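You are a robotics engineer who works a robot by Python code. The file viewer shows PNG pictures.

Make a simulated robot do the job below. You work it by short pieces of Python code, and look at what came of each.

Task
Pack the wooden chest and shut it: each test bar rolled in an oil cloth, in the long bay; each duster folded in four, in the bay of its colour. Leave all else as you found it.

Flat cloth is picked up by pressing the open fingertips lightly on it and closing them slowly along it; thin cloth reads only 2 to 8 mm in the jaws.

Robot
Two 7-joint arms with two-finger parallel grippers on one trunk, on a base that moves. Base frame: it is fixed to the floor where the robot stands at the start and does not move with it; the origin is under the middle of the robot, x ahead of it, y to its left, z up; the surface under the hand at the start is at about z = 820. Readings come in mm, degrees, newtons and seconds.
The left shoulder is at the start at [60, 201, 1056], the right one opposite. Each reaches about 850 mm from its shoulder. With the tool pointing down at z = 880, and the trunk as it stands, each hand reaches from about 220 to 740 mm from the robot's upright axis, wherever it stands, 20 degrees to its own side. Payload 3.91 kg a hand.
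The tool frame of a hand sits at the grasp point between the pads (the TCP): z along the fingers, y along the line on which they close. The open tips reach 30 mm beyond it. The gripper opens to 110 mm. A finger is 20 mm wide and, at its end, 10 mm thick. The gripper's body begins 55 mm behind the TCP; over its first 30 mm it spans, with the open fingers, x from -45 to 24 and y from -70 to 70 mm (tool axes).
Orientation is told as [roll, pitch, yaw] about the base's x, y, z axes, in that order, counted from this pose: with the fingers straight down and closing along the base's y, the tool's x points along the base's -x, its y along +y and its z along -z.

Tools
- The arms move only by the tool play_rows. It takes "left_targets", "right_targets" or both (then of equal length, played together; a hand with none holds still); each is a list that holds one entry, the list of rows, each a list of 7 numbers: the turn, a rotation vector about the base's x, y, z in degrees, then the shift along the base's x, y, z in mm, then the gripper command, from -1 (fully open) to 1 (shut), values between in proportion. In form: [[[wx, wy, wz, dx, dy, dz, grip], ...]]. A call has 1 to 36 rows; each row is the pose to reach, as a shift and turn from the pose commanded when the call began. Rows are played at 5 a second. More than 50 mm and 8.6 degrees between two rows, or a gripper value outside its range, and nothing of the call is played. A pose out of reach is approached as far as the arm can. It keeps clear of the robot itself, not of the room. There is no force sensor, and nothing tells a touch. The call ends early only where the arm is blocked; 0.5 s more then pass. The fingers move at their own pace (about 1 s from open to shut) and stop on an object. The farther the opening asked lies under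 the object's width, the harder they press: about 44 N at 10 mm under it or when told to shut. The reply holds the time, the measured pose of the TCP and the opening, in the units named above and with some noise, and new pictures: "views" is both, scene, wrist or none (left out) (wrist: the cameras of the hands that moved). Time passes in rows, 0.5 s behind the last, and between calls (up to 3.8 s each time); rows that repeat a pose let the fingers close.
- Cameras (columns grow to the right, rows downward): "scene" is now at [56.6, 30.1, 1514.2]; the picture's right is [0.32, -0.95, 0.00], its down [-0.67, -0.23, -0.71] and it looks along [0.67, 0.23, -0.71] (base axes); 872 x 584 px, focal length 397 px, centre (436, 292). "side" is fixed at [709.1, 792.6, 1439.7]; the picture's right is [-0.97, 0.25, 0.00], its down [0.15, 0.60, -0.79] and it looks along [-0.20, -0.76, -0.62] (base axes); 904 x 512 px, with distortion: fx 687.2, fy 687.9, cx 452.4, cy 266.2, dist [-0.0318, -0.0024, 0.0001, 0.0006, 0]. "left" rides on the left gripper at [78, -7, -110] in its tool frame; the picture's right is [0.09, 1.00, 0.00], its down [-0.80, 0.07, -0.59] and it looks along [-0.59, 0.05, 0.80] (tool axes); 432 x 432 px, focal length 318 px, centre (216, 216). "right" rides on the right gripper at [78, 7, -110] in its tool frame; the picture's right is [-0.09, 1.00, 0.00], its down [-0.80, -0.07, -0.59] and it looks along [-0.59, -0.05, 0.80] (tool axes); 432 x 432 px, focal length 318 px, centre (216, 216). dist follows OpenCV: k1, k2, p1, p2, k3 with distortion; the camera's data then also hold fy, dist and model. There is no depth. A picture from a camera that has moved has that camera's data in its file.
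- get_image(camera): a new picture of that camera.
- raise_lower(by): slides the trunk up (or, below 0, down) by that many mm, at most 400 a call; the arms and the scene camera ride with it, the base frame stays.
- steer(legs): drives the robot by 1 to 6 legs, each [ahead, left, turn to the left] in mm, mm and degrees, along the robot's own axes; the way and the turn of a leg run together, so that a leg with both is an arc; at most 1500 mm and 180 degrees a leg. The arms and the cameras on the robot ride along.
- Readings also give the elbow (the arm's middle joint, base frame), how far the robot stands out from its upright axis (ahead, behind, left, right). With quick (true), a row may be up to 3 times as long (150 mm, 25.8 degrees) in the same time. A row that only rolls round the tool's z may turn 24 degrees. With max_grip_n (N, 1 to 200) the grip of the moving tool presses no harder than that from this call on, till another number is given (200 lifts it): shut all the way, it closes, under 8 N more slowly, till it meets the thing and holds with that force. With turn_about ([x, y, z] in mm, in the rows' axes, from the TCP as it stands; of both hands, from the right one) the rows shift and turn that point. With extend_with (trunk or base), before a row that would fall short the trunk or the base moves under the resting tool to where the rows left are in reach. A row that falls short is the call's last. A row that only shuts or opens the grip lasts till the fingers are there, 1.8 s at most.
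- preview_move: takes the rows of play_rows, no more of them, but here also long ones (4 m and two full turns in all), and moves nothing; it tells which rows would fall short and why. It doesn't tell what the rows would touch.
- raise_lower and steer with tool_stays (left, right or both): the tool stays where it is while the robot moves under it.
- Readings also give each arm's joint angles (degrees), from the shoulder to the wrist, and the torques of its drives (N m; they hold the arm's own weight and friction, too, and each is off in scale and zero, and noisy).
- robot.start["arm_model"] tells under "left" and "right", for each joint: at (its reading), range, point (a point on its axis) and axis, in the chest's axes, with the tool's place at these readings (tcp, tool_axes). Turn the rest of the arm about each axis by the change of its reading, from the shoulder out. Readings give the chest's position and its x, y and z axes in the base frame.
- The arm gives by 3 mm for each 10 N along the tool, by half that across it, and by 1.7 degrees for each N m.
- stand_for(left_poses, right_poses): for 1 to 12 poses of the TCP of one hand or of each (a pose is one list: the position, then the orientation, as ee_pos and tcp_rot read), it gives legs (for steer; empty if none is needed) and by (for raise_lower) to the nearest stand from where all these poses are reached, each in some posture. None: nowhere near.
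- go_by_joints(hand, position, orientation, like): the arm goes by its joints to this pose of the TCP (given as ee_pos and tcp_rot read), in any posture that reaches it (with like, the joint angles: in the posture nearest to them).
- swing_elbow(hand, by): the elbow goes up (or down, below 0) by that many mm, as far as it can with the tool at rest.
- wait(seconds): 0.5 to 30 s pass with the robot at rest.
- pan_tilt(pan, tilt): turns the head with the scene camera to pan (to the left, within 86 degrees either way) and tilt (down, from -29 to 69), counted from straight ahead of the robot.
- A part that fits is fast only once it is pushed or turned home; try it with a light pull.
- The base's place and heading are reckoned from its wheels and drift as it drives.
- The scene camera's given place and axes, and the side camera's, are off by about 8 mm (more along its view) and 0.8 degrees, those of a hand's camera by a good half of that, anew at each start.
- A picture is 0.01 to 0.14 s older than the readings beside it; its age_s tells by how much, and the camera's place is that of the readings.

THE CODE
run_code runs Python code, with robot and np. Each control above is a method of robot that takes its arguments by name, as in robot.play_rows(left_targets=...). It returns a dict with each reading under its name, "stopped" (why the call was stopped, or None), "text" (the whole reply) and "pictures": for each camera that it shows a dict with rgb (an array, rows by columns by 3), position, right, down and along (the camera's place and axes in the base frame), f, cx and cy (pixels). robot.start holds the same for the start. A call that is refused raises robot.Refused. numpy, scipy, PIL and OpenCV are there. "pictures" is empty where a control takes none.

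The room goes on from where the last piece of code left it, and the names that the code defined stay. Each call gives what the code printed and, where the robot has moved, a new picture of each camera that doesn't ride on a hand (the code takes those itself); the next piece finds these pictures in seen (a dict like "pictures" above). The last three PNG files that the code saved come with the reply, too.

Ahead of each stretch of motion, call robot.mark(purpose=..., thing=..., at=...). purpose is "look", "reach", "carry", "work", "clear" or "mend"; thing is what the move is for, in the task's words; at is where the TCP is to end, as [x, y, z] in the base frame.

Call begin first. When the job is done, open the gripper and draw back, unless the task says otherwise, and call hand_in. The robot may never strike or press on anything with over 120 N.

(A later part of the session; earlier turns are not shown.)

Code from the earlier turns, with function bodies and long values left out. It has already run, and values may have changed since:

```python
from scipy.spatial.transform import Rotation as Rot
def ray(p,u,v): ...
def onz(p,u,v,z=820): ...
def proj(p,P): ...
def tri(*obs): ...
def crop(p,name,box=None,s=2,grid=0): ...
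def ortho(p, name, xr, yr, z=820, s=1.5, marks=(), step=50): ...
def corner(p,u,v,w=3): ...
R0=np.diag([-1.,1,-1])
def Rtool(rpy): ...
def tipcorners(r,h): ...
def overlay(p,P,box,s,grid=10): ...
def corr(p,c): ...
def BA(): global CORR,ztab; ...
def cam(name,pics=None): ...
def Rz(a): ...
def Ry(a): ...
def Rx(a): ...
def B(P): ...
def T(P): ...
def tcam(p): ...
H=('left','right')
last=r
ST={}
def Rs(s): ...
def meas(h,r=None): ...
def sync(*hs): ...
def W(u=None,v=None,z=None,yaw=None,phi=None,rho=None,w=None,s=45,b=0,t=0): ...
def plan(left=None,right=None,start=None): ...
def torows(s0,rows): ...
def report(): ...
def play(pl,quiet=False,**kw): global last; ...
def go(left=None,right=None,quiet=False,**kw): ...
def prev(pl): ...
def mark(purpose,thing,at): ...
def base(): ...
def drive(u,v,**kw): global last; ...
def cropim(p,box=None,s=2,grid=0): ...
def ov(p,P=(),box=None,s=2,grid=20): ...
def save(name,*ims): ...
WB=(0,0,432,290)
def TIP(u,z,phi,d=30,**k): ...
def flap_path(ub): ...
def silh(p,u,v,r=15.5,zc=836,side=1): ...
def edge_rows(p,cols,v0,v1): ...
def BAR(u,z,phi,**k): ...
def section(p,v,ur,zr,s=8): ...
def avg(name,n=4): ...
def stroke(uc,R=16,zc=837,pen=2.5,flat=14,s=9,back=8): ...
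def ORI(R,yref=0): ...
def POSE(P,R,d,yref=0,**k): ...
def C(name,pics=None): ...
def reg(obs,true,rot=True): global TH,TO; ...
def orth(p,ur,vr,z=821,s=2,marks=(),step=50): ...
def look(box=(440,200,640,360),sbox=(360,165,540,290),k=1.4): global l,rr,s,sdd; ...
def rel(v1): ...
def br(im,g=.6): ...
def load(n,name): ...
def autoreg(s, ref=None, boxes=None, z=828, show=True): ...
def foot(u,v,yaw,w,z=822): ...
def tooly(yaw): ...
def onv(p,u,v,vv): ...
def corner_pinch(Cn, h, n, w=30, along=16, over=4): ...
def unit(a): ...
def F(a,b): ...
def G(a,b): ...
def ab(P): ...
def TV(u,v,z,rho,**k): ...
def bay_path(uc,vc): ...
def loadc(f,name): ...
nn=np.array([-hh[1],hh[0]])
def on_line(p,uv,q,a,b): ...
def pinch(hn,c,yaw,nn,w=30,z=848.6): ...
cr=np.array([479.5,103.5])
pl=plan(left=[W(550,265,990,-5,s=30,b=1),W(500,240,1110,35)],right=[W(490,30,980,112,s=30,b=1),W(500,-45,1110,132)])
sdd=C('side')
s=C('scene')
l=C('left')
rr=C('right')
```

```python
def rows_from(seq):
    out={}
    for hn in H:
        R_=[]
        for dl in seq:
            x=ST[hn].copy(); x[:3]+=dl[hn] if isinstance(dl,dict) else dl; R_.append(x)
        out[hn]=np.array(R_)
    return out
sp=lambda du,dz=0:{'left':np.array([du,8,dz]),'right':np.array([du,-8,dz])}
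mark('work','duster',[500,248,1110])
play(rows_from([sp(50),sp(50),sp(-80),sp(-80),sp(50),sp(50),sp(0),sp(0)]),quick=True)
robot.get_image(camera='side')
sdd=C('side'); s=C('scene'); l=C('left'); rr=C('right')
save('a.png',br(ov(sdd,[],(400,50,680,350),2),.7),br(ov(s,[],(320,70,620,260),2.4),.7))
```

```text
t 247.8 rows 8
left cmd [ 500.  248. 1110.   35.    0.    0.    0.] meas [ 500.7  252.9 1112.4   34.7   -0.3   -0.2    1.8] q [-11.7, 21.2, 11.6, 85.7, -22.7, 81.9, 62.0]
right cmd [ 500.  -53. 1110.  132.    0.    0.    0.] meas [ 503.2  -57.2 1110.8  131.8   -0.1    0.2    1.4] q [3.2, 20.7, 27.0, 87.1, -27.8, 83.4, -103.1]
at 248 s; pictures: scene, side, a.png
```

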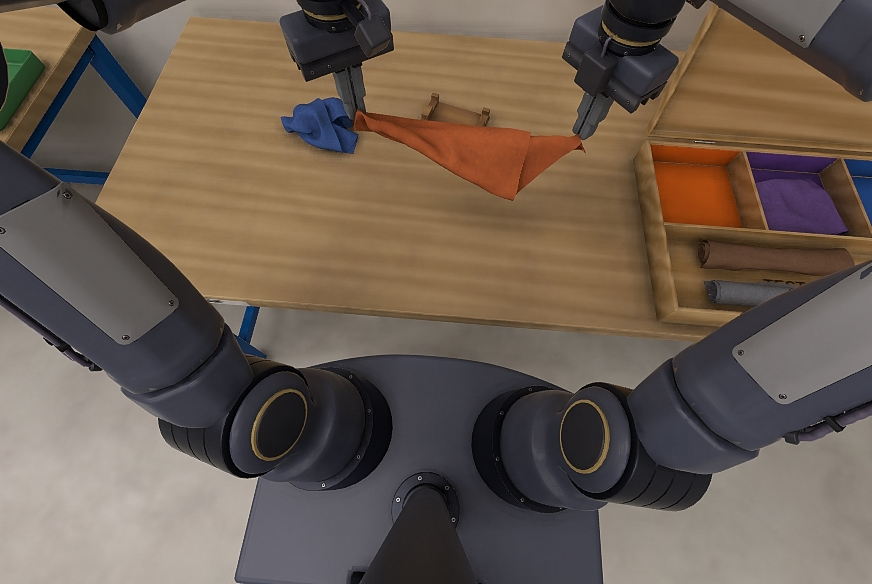

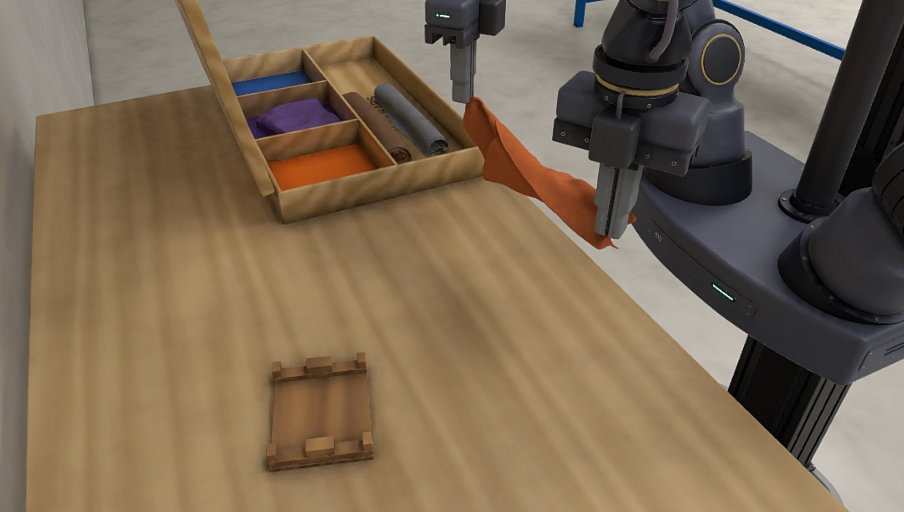

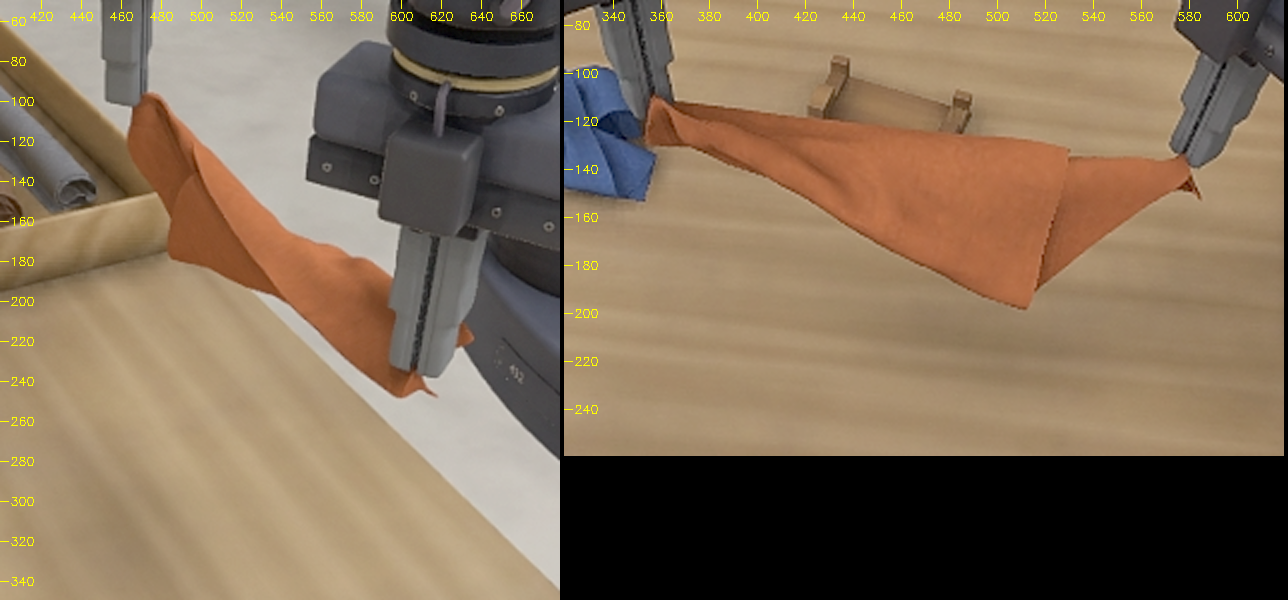

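```python
pl=plan(left=[W(490,170,1050,0,s=35),W(w=50,t=1),W(t=1),W(485,330,1030,-60,0,-20)],right=[W(480,20,1235,132,s=35),W(),W(),W()])
prev(pl)
mark('mend','duster',[480,20,1235])
play(pl)
robot.get_image(camera='side')
sdd=C('side'); s=C('scene'); l=C('left'); rr=C('right')
save('a.png',br(ov(sdd,[],(420,0,680,340),2),.7),br(ov(s,[],(440,0,640,280),2.4),.7),br(ov(rr,[],(80,0,360,290),1.6),.7))
```

```text
every row is in reach
t 253.7 rows 15
left cmd [ 485.  330. 1030.  -60.    0.  -20.   50.] meas [ 484.7  331.7 1030.6  -60.    -0.1  -20.1   49.5] q [28.5, 19.2, 30.9, 98.7, -10.7, 65.1, -54.9]
right cmd [ 480.   20. 1235.  132.    0.    0.    0.] meas [ 481.4   19.6 1234.8  131.8   -0.1    0.2    1.4] q [-12.8, 24.4, 30.8, 65.7, -27.9, 105.6, -93.4]
at 254 s; pictures: scene, side, a.png
```

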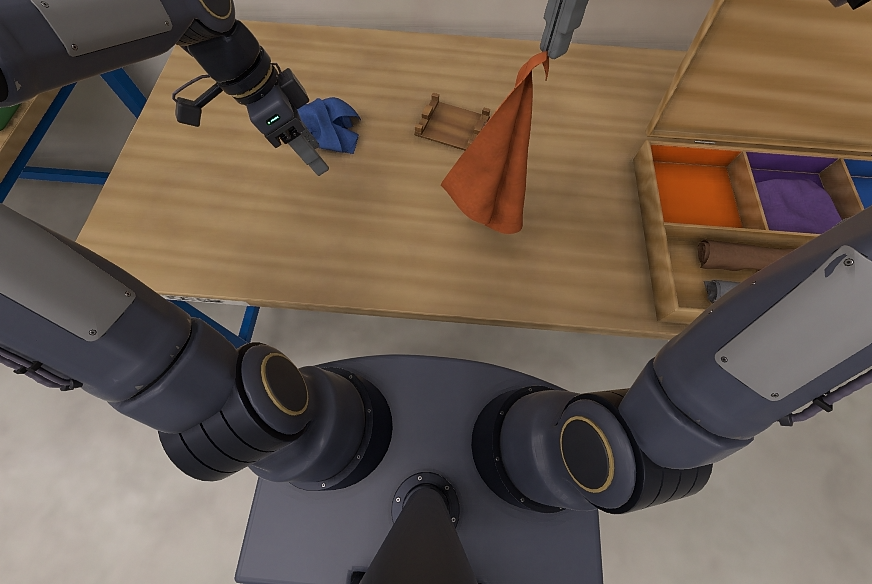

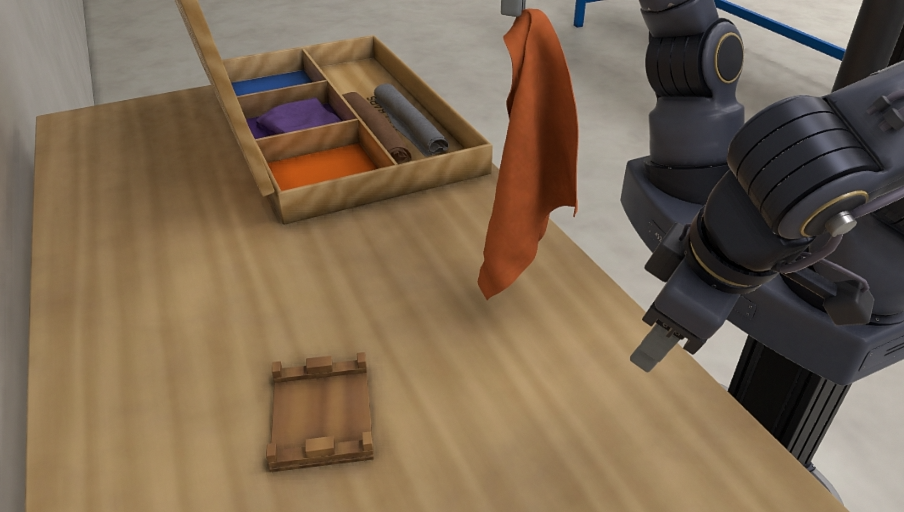

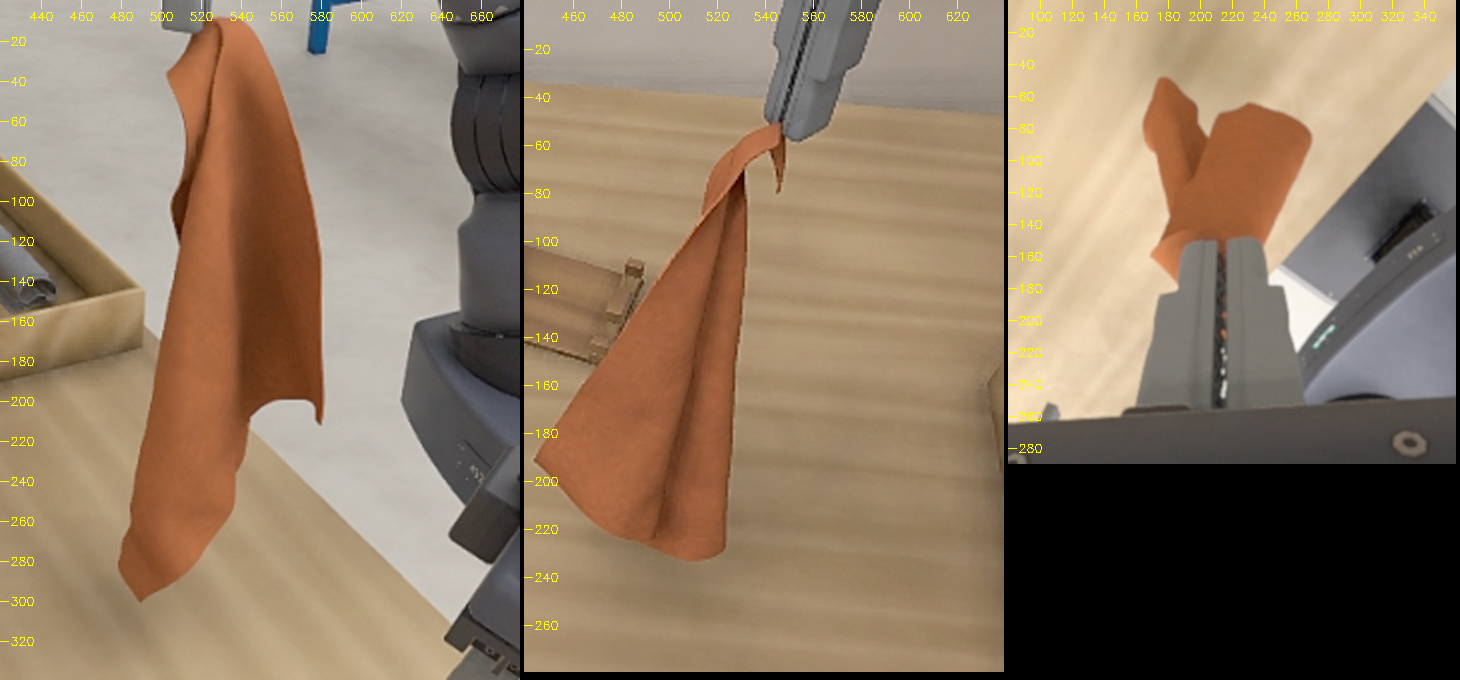

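```python
import inspect
print(ST); report()
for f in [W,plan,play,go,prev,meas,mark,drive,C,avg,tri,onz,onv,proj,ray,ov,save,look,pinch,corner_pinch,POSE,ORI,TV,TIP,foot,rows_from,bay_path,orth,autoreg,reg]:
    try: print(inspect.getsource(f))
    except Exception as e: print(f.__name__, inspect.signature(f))
```

```text
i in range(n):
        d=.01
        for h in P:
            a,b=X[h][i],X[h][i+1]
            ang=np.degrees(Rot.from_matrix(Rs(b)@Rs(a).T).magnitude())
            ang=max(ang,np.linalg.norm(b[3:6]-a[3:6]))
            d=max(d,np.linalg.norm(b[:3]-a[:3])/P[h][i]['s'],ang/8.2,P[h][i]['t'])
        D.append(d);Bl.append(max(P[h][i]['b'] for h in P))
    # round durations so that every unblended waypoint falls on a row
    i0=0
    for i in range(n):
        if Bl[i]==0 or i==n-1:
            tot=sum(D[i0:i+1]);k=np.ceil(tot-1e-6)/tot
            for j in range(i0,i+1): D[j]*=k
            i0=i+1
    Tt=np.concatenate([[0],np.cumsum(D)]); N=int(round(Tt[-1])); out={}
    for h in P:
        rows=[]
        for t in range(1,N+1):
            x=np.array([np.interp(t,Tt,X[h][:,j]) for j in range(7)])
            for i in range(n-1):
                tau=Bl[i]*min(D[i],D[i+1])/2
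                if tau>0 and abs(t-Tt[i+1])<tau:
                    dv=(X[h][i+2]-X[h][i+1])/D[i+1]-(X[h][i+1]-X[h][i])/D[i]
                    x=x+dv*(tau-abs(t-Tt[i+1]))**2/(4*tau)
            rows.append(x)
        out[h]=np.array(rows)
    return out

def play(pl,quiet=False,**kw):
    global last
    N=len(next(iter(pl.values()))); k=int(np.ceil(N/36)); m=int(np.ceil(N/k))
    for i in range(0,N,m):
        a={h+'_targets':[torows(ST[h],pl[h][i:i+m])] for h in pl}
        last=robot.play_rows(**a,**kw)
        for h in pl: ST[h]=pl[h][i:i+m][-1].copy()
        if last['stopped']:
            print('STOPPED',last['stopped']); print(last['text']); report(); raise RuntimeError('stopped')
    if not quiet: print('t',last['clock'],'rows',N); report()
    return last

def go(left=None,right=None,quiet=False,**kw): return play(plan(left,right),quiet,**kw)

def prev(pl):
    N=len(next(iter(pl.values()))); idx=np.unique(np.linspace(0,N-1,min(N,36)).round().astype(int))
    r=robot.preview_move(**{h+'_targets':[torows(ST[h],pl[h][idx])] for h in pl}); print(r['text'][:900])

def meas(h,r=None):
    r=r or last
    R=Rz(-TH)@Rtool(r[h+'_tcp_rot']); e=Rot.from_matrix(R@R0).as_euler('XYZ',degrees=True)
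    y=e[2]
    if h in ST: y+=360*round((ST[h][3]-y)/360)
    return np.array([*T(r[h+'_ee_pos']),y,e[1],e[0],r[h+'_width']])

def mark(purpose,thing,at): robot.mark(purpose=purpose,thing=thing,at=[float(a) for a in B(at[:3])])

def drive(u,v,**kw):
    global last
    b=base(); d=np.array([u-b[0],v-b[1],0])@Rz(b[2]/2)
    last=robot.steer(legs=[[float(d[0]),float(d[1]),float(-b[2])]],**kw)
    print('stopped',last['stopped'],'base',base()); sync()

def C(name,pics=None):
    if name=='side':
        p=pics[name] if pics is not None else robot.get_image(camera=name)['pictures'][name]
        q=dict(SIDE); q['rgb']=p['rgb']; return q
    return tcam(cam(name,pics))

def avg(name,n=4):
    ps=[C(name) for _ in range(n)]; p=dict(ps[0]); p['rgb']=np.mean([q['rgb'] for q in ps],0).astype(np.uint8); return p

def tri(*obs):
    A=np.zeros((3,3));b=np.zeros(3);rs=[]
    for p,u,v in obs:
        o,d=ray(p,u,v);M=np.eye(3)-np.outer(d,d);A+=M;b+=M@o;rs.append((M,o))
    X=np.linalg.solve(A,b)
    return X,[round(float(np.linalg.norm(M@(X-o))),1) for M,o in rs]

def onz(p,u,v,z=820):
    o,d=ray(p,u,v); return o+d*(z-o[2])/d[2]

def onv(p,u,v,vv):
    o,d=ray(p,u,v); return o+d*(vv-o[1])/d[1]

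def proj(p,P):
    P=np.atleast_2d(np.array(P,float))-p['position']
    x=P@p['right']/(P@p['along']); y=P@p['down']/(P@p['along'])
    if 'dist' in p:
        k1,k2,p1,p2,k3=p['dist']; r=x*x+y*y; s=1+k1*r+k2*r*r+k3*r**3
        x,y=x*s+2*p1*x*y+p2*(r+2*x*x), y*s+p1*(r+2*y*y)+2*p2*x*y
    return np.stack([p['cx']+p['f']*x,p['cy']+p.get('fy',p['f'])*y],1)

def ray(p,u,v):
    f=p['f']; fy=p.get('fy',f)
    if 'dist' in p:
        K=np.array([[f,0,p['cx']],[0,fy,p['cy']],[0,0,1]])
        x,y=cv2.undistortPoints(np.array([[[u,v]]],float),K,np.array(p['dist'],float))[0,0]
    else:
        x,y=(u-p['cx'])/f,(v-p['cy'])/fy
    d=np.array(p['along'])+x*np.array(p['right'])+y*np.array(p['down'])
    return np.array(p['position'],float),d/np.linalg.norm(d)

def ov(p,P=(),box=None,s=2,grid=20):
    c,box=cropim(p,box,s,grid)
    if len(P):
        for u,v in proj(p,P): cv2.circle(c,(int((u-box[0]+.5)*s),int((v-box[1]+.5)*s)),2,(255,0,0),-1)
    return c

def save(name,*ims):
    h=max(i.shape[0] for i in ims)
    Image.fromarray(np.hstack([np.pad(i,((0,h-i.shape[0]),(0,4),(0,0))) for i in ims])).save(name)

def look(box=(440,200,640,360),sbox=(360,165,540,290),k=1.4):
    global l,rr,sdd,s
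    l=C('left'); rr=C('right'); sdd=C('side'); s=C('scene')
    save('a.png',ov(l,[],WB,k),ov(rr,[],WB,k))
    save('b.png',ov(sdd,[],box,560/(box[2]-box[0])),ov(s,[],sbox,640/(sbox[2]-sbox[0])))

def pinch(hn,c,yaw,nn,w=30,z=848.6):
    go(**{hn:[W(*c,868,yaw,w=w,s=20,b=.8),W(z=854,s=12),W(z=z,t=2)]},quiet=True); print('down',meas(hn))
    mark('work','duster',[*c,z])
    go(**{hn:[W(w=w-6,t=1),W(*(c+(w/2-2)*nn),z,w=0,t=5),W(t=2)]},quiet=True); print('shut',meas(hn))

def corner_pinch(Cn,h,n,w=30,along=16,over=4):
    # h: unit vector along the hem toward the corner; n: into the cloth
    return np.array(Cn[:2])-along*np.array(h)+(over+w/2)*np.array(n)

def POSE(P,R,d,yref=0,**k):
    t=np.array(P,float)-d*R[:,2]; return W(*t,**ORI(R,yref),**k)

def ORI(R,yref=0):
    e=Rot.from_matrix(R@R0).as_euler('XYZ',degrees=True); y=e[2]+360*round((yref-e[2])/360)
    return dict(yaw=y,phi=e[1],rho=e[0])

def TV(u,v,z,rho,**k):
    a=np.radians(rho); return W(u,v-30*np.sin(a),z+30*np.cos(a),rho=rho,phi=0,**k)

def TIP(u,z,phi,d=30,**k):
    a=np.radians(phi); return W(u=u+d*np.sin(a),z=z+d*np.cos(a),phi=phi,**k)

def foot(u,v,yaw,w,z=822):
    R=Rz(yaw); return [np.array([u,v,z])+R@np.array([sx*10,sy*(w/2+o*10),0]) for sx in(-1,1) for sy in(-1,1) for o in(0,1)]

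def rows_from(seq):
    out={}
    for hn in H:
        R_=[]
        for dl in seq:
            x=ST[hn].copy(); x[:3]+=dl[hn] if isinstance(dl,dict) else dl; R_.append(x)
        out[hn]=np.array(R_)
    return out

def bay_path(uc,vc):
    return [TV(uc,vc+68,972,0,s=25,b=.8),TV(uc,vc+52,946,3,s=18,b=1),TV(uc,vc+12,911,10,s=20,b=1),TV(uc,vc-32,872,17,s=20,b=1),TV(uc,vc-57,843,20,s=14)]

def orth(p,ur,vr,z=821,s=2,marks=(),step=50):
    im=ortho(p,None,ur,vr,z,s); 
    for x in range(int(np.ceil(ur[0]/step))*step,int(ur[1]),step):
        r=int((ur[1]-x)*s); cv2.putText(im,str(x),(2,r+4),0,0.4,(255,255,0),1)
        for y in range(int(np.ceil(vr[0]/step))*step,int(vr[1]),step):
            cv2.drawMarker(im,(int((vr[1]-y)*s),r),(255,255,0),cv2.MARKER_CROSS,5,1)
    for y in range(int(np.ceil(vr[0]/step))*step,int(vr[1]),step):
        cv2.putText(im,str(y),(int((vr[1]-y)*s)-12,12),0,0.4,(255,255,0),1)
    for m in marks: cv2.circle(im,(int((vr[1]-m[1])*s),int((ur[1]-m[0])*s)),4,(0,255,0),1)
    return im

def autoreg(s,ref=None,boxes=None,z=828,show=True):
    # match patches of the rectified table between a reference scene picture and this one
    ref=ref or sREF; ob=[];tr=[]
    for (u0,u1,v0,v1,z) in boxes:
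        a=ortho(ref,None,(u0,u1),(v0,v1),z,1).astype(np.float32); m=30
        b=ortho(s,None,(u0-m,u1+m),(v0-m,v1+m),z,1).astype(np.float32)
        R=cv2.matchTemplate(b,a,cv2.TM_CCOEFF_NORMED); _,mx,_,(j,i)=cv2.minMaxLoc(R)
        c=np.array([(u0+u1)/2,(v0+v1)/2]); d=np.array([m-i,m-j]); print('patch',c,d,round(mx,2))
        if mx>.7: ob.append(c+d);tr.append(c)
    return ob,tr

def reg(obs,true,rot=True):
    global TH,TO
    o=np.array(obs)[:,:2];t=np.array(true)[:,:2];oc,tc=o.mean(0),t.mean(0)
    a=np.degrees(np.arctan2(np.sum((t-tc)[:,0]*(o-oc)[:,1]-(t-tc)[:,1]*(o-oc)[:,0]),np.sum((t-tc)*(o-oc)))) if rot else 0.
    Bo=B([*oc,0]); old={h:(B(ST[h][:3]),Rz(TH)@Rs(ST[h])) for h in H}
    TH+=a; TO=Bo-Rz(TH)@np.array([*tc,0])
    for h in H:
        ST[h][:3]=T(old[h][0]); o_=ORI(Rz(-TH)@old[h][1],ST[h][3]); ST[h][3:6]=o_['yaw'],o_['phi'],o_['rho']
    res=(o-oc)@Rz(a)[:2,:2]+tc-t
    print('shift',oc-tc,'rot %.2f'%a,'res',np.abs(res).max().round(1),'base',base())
at 254 s; pictures: none, as the robot has not moved
```

```python
print(ST); report(); print(WB)
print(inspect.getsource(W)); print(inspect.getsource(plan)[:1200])
s=avg('scene');sdd=avg('side');l=C('left');rr=C('right')
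save('a.png',ov(s,[],(380,100,580,280),4),ov(sdd,[],(440,60,660,320),3))
save('b.png',ov(l,[],WB,1.4),ov(rr,[],WB,1.4))
save('c.png',s['rgb'],sdd['rgb'])
```

```text
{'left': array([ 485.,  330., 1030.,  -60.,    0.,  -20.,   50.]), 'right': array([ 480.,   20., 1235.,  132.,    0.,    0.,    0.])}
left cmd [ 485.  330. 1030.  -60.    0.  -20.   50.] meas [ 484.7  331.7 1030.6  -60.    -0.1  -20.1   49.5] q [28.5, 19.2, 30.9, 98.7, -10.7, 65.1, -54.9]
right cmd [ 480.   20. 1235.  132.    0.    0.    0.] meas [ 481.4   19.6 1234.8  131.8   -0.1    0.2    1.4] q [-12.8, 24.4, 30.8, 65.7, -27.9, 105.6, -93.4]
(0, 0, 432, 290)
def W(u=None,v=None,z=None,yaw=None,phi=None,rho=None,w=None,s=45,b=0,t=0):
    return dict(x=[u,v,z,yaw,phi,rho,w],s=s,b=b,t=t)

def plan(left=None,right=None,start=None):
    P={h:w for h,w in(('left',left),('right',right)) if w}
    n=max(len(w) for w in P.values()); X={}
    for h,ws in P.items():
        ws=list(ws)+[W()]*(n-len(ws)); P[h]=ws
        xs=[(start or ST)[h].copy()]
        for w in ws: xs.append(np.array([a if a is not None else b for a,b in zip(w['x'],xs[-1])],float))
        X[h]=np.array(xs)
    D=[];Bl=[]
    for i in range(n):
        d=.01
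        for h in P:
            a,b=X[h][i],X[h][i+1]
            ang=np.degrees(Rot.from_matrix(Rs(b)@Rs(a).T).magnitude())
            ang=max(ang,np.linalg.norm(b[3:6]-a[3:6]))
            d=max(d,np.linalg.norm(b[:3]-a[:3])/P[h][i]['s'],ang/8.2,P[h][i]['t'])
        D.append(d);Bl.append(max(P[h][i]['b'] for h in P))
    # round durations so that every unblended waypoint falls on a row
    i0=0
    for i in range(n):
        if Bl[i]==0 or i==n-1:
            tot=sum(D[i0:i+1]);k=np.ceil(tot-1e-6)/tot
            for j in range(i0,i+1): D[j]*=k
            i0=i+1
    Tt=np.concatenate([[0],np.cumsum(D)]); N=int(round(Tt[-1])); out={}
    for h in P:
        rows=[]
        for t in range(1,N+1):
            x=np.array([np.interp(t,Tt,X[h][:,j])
at 258 s; pictures: a.png, b.png, c.png
```

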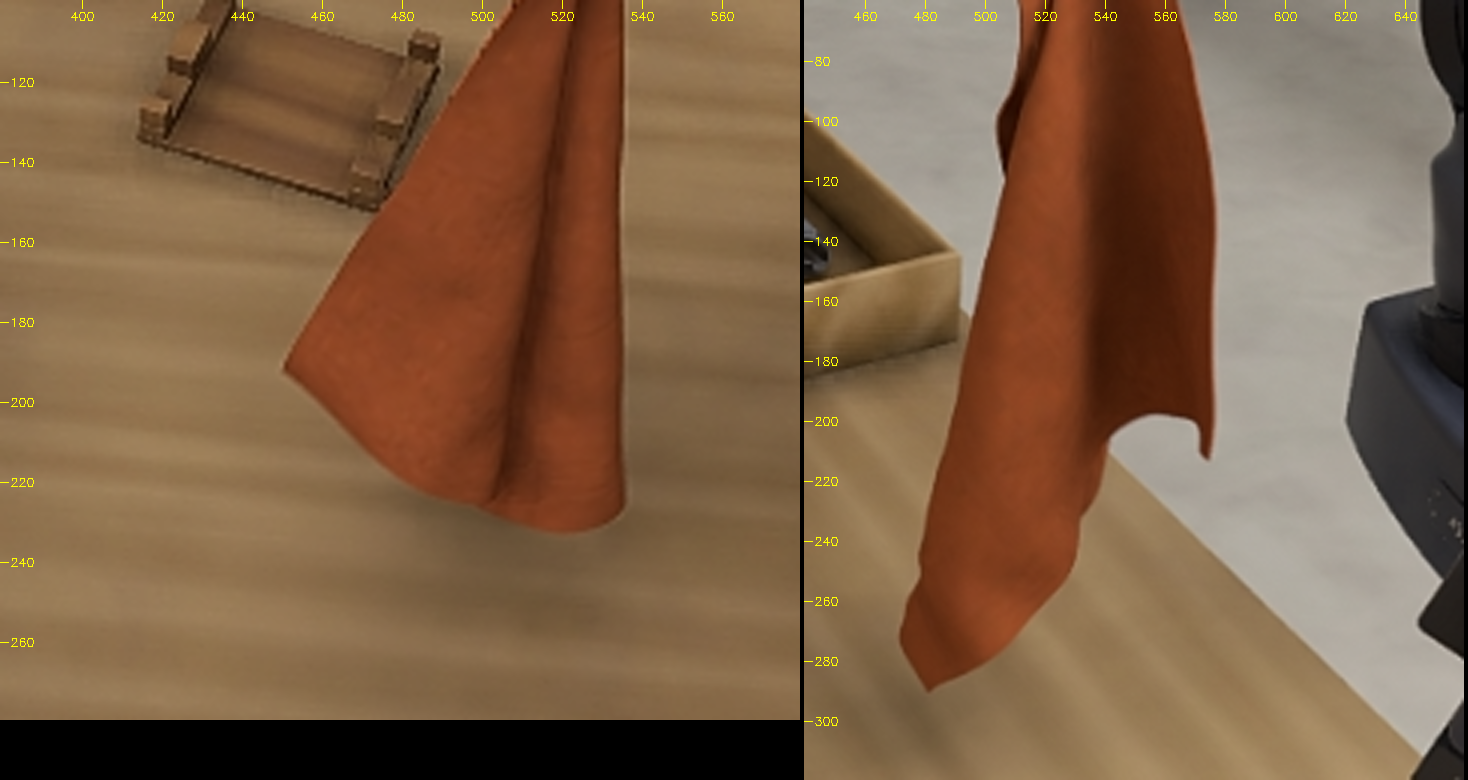

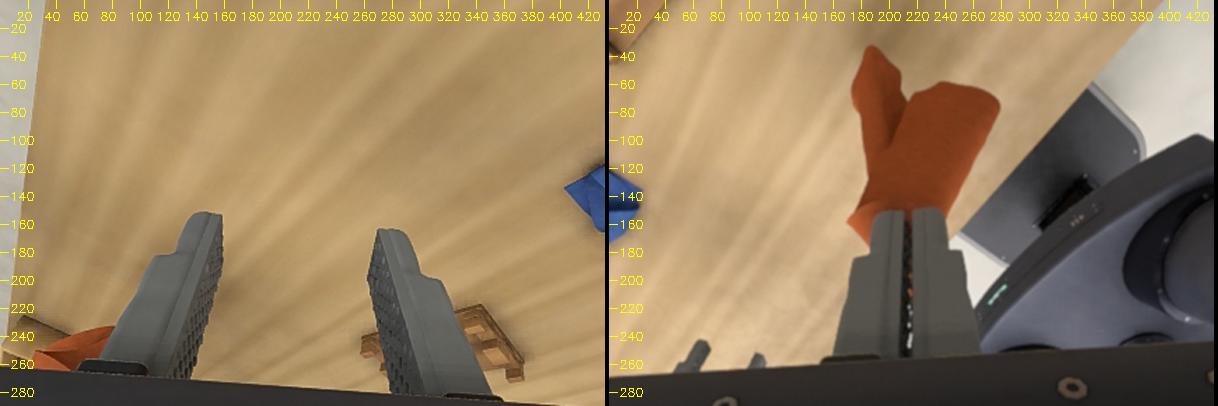

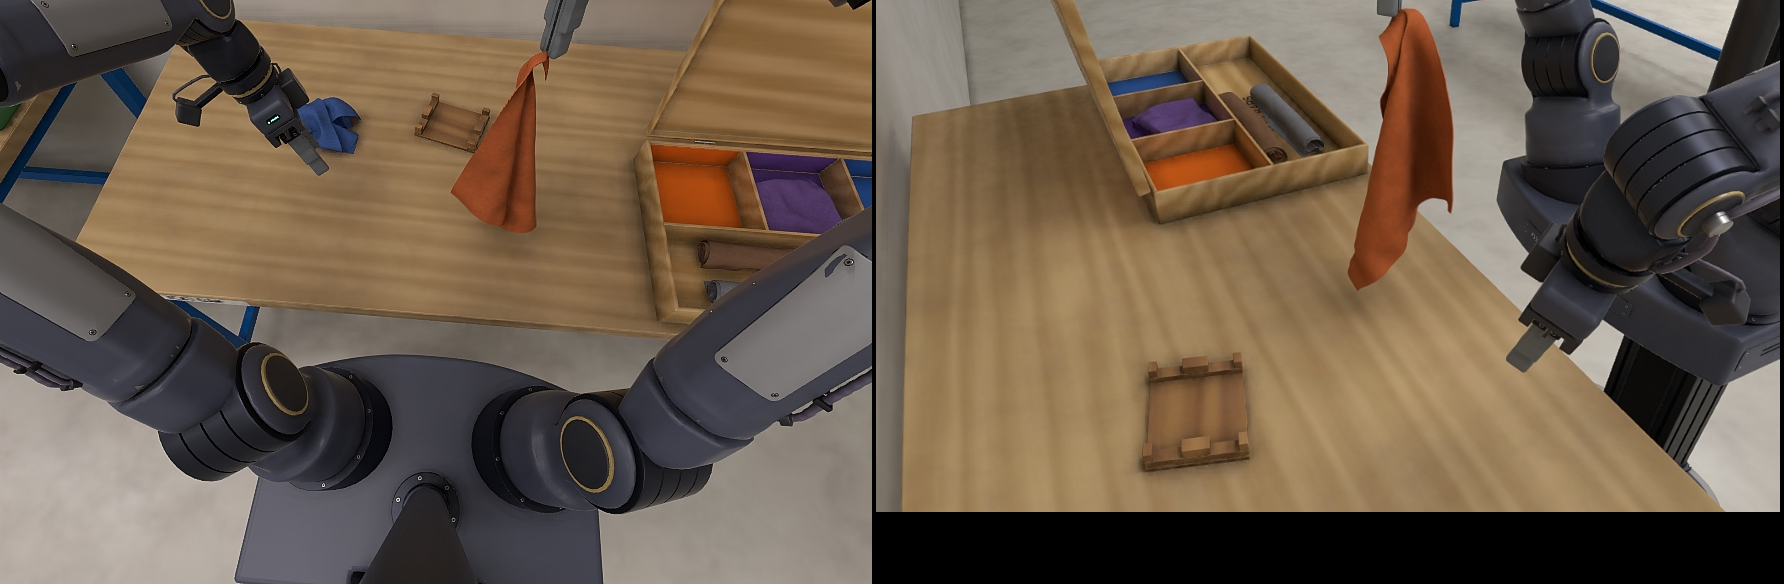

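```python
X,res=tri((s,450.3,192),(sdd,574.5,213)); print(X,res)
print('dist to TCP tip',np.linalg.norm(X-np.array([481,20,1208])))
# hem: scene left outline (470,160),(490,125) vs side right outline
for (a,b) in [(459,176),(470,160),(490,125),(507,98)]:
    o,d_=ray(s,a,b); pts=np.array([o+d_*t for t in np.arange(400,760,5)])
    pp=proj(sdd,pts); 
    print((a,b),[(tuple(p.round()),tuple(q.round())) for p,q in zip(pts,pp) if 568<q[0]<582])
print(proj(rr,[X]),proj(l,[X]))
s2=C('scene');sd2=C('side')
save('a.png',ov(s2,[X],(420,130,520,230),6),ov(sd2,[X],(530,150,610,230),7))
```

```text
[ 441.2  116.  1002. ] [1.5, 1.5]
dist to TCP tip 230.71030775720828
(459, 176) [((np.float64(432.0), np.float64(105.0), np.float64(1052.0)), (np.float64(580.0), np.float64(168.0))), ((np.float64(435.0), np.float64(105.0), np.float64(1048.0)), (np.float64(577.0), np.float64(171.0))), ((np.float64(438.0), np.float64(105.0), np.float64(1044.0)), (np.float64(574.0), np.float64(175.0))), ((np.float64(442.0), np.float64(105.0), np.float64(1040.0)), (np.float64(571.0), np.float64(178.0))), ((np.float64(445.0), np.float64(105.0), np.float64(1036.0)), (np.float64(568.0), np.float64(182.0)))]
(470, 160) [((np.float64(428.0), np.float64(93.0), np.float64(1088.0)), (np.float64(581.0), np.float64(132.0))), ((np.float64(431.0), np.float64(93.0), np.float64(1085.0)), (np.float64(578.0), np.float64(136.0))), ((np.float64(435.0), np.float64(93.0), np.float64(1081.0)), (np.float64(575.0), np.float64(140.0))), ((np.float64(438.0), np.float64(93.0), np.float64(1077.0)), (np.float64(572.0), np.float64(143.0))), ((np.float64(441.0), np.float64(93.0), np.float64(1074.0)), (np.float64(569.0), np.float64(147.0)))]
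(490, 125) [((np.float64(425.0), np.float64(77.0), np.float64(1150.0)), (np.float64(581.0), np.float64(73.0))), ((np.float64(429.0), np.float64(77.0), np.float64(1146.0)), (np.float64(578.0), np.float64(76.0))), ((np.float64(432.0), np.float64(76.0), np.float64(1143.0)), (np.float64(574.0), np.float64(80.0))), ((np.float64(436.0), np.float64(76.0), np.float64(1139.0)), (np.float64(571.0), np.float64(83.0)))]
(507, 98) [((np.float64(424.0), np.float64(65.0), np.float64(1188.0)), (np.float64(580.0), np.float64(33.0))), ((np.float64(428.0), np.float64(64.0), np.float64(1184.0)), (np.float64(576.0), np.float64(36.0))), ((np.float64(432.0), np.float64(64.0), np.float64(1181.0)), (np.float64(573.0), np.float64(40.0))), ((np.float64(435.0), np.float64(63.0), np.float64(1178.0)), (np.float64(569.0), np.float64(43.0)))]
[[193.2 164.8]] [[ 52.2 266.6]]
at 260 s; pictures: a.png
```

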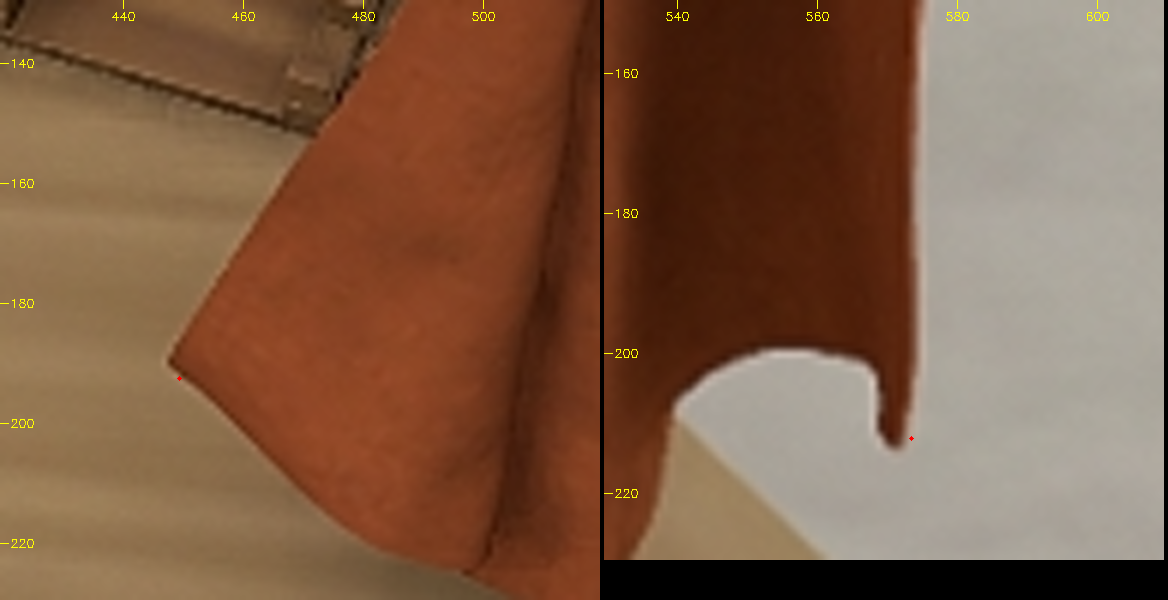

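```python
X=np.array([441.,116,1002]); a_=np.array([-.1,-.28,.95]); f_=np.array([0,-np.sin(np.radians(70)),-np.cos(np.radians(70))])
G=X+17*a_-3*f_; G[0]=438
pre=G-75*f_
pl=plan(left=[W(*pre,-90,0,-70,56,s=40,b=1),W(*G,s=20)])
prev(pl); print(G,pre)
```

```text
every row is in reach
[ 438.   114.1 1019.2] [ 438.   184.5 1044.8]
at 260 s; pictures: scene, side
```

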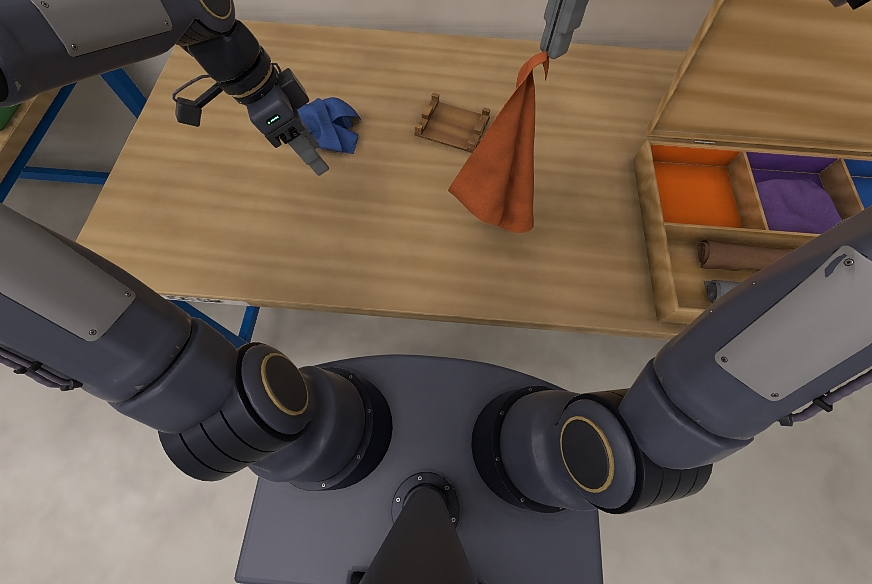

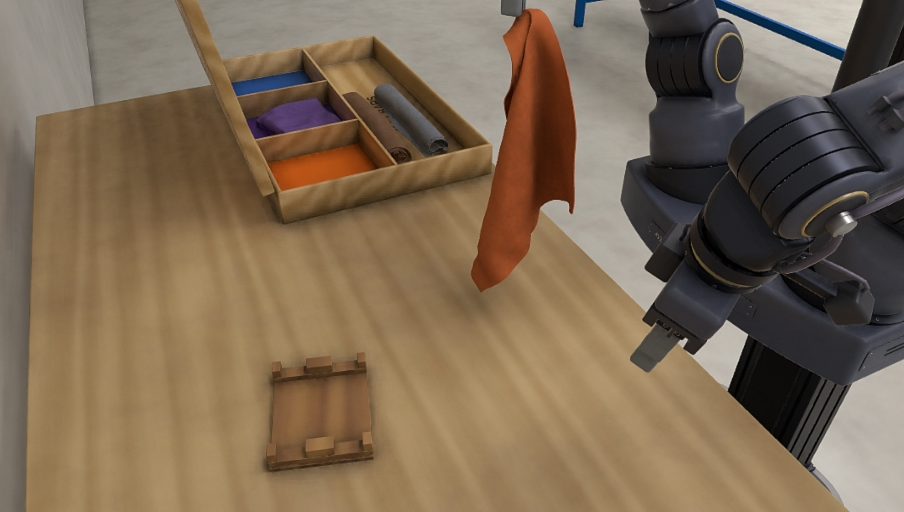

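```python
mark('reach','orange duster',G)
play(pl)
look(box=(500,120,660,280),sbox=(380,120,560,260))
```

```text
t 262.5 rows 11
left cmd [ 438.   114.1 1019.2  -90.     0.   -70.    56. ] meas [ 439.1  114.6 1017.   -90.2    0.4  -70.    55.7] q [40.3, 44.5, 56.1, 118.1, 27.8, 31.9, -109.4]
right cmd [ 480.   20. 1235.  132.    0.    0.    0.] meas [ 481.3   19.8 1234.9  131.8   -0.1    0.1    1.4] q [-11.5, 24.8, 33.2, 65.7, -28.8, 105.9, -92.6]
at 263 s; pictures: scene, side, a.png, b.png
```

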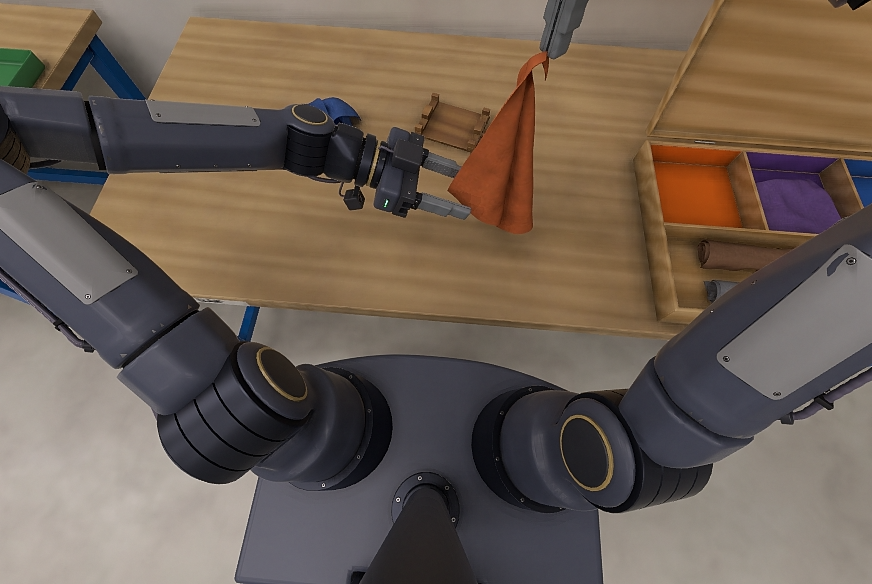

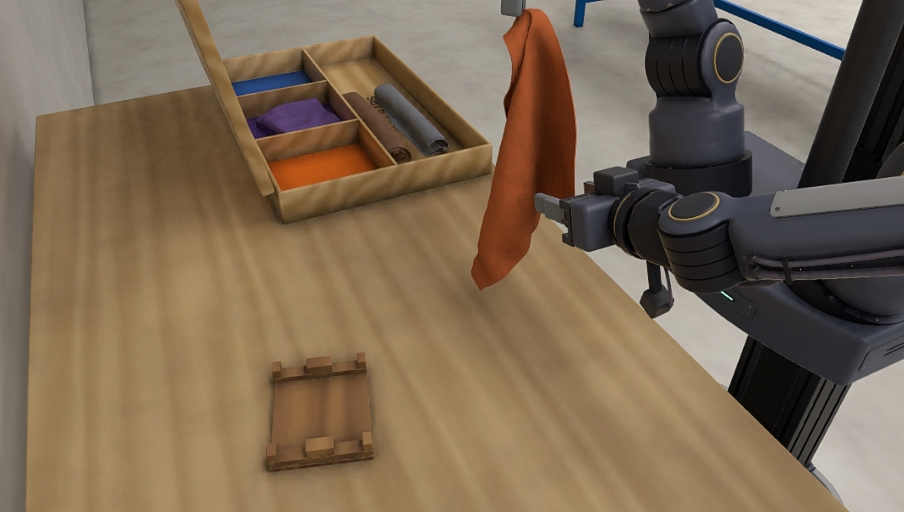

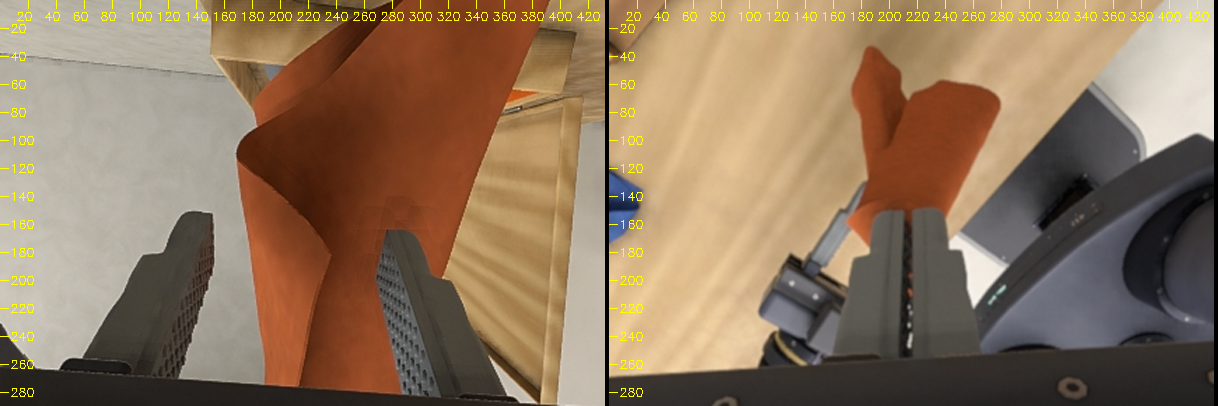

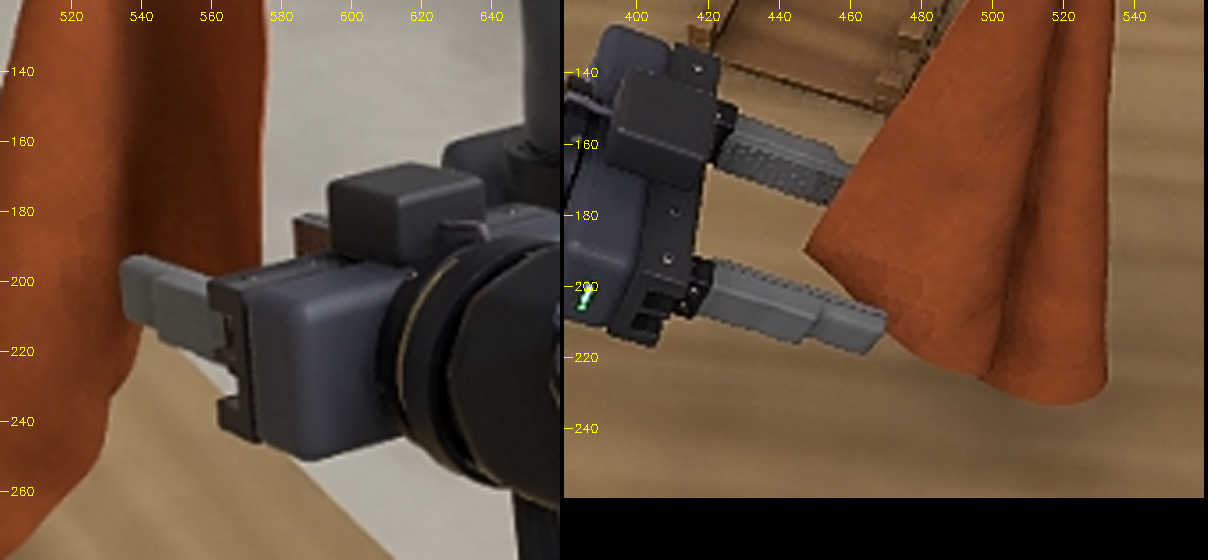

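```python
X,res=tri((s,447.5,190),(l,236,184)); print(X,res)
m=meas('left'); Rl=Rs(m); print('tool',Rl.T@(X-m[:3]))
# hem points
for px in [(222,235),(213,275)]:
    o,d_=ray(l,*px); pts=np.array([o+d_*t for t in np.arange(100,200,4)]); pp=proj(s,pts)
    # hem line in scene
    e0,e1=np.array([447.5,190]),np.array([470,158]); nn=np.array([-(e1-e0)[1],(e1-e0)[0]]); nn/=np.linalg.norm(nn)
    k=np.argmin(abs((pp-e0)@nn)); print(pts[k],Rl.T@(pts[k]-m[:3]))
for px in [(205,145),(170,112)]:
    o,d_=ray(l,*px); pts=np.array([o+d_*t for t in np.arange(100,260,2)]); pp=proj(s,pts)
    e0,e1=np.array([447.5,190]),np.array([478,217]); nn=np.array([-(e1-e0)[1],(e1-e0)[0]]); nn/=np.linalg.norm(nn)
    k=np.argmin(abs((pp-e0)@nn)); print(pts[k],Rl.T@(pts[k]-m[:3]))
```

```text
[ 445.9  119.3 1004.3] [1.4, 1.4]
tool [13.6  6.8 -0. ]
[ 444.5  108.5 1029.5] [-13.8   5.5   1.5]
[ 442.7  100.8 1052.5] [-38.1   3.8   0.9]
[434.2  98.7 993.3] [16.8 -4.8 23.1]
[415.2  67.6 980.6] [ 18.  -23.6  56.8]
at 263 s; pictures: none, as the robot has not moved
```

```python
def Ry_(a): return Rot.from_euler('y',a,degrees=True).as_matrix()
def Rx_(a): return Rot.from_euler('x',a,degrees=True).as_matrix()
def NE(al): a=np.radians(al); return np.array([np.cos(a),np.sin(a),0]),np.array([-np.sin(a),np.cos(a),0])
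def HP(hn,c,al,zt,beta,sp,splay=0,d=30,**k):
    # tips of hand hn: centre c, hands' line turned by al, tips at height zt, top leaning toward the robot by beta
    sg=1 if hn=='left' else -1; n_,e_=NE(al)
    R=Rz(al)@Ry_(-beta)@Rx_(-sg*splay)@Rz(-90*sg)@R0
    return POSE(np.array([c[0],c[1],zt])+sg*sp/2*e_,R,d,yref=al-90*sg,**k)
def both(seq): return plan(left=[HP('left',*a,**k) for a,k in seq],right=[HP('right',*a,**k) for a,k in seq])
print(R0, HP('left',(590,90),45,1120,20,220), HP('right',(590,90),45,1120,20,220))
save_ST={h:ST[h].copy() for h in H}
G2=G-5*f_+np.array([3,0,0])
L=[W(*G2,w=0,t=6),W(t=1),W(470,160,1125,-70,-5,-40,s=28,b=1),HP('left',(585,85),45,1122,20,218,s=28)]
R_=[W(),W(),W(550,10,1215,134,-6,5,s=28,b=1),HP('right',(585,85),45,1122,20,218,s=28)]
pl=plan(left=L,right=R_); prev(pl)
tips=lambda x:x[:3]+30*Rs(x)[:,2]
print([round(np.linalg.norm(tips(a)-tips(b))) for a,b in zip(pl['left'],pl['right'])])
```

```text
[[-1.  0.  0.]
 [ 0.  1.  0.]
 [ 0.  0. -1.]] {'x': [np.float64(504.9629111900406), np.float64(160.52640305108096), np.float64(1148.1907786235772), np.float64(-43.219178893714165), np.float64(-13.99544535889141), np.float64(14.432755043267374), None], 's': 45, 'b': 0, 't': 0} {'x': [np.float64(660.5264030510809), np.float64(4.962911190040513), np.float64(1148.1907786235772), np.float64(136.78082110628586), np.float64(-13.99544535889141), np.float64(14.432755043267385), None], 's': 45, 'b': 0, 't': 0}
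every row is in reach
[211, 211, 211, 211, 211, 210, 210, 195, 183, 176, 173, 174, 177, 182, 187, 193, 201, 209, 218]
at 263 s; pictures: scene, side
```

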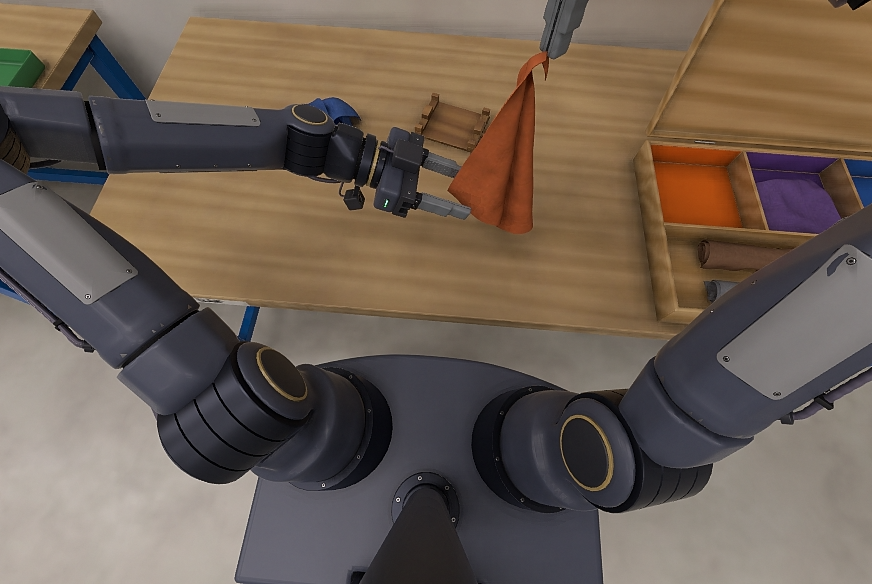

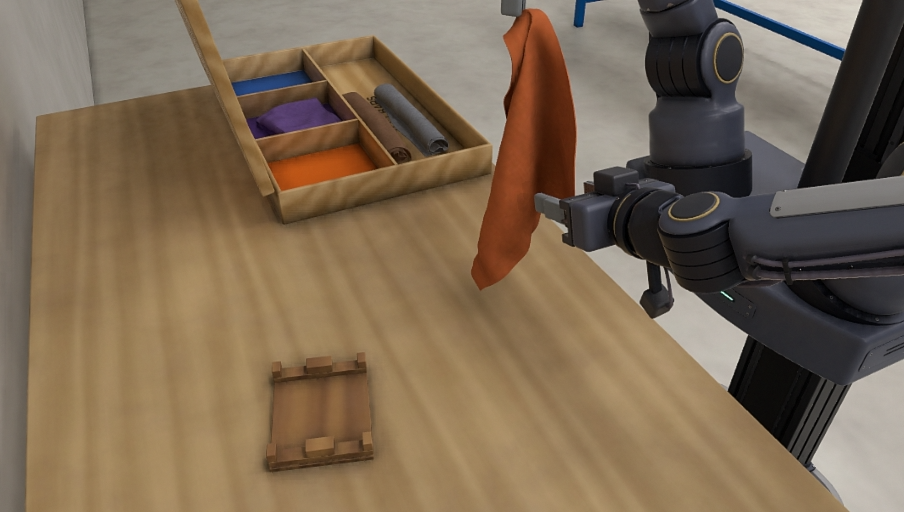

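```python
mark('reach','orange duster',G2)
go(left=[W(*G2,w=0,t=6),W(t=2)])
if last['left_width']>0.6:
    pl=plan(left=L[2:],right=R_[2:]); mark('work','orange duster',pl['left'][-1]); play(pl)
look(box=(340,20,660,340),sbox=(340,20,640,280))
```

```text
t 269.5 rows 8
left cmd [ 441.   118.8 1020.9  -90.     0.   -70.     0. ] meas [ 439.9  119.5 1021.1  -90.     0.4  -70.2    2. ] q [41.1, 43.8, 56.2, 117.6, 27.7, 33.4, -109.0]
right cmd [ 480.   20. 1235.  132.    0.    0.    0.] meas [ 481.    20.  1235.   131.8   -0.1    0.1    1.4] q [-11.5, 24.8, 33.2, 65.7, -28.8, 105.9, -92.6]
t 273.0 rows 12
left cmd [ 500.7  154.8 1150.2  -43.2  -14.    14.4    0. ] meas [ 500.   155.3 1149.2  -43.1  -14.    14.2    2. ] q [-25.4, 28.7, 22.1, 81.6, -44.0, 89.0, 6.2]
right cmd [ 654.8    0.7 1150.2  136.8  -14.    14.4    0. ] meas [ 655.8   -0.2 1149.6  136.7  -13.8   14.2    1.4] q [0.0, 39.9, 32.1, 55.2, -31.4, 79.5, -110.2]
at 273 s; pictures: scene, side, a.png, b.png
```

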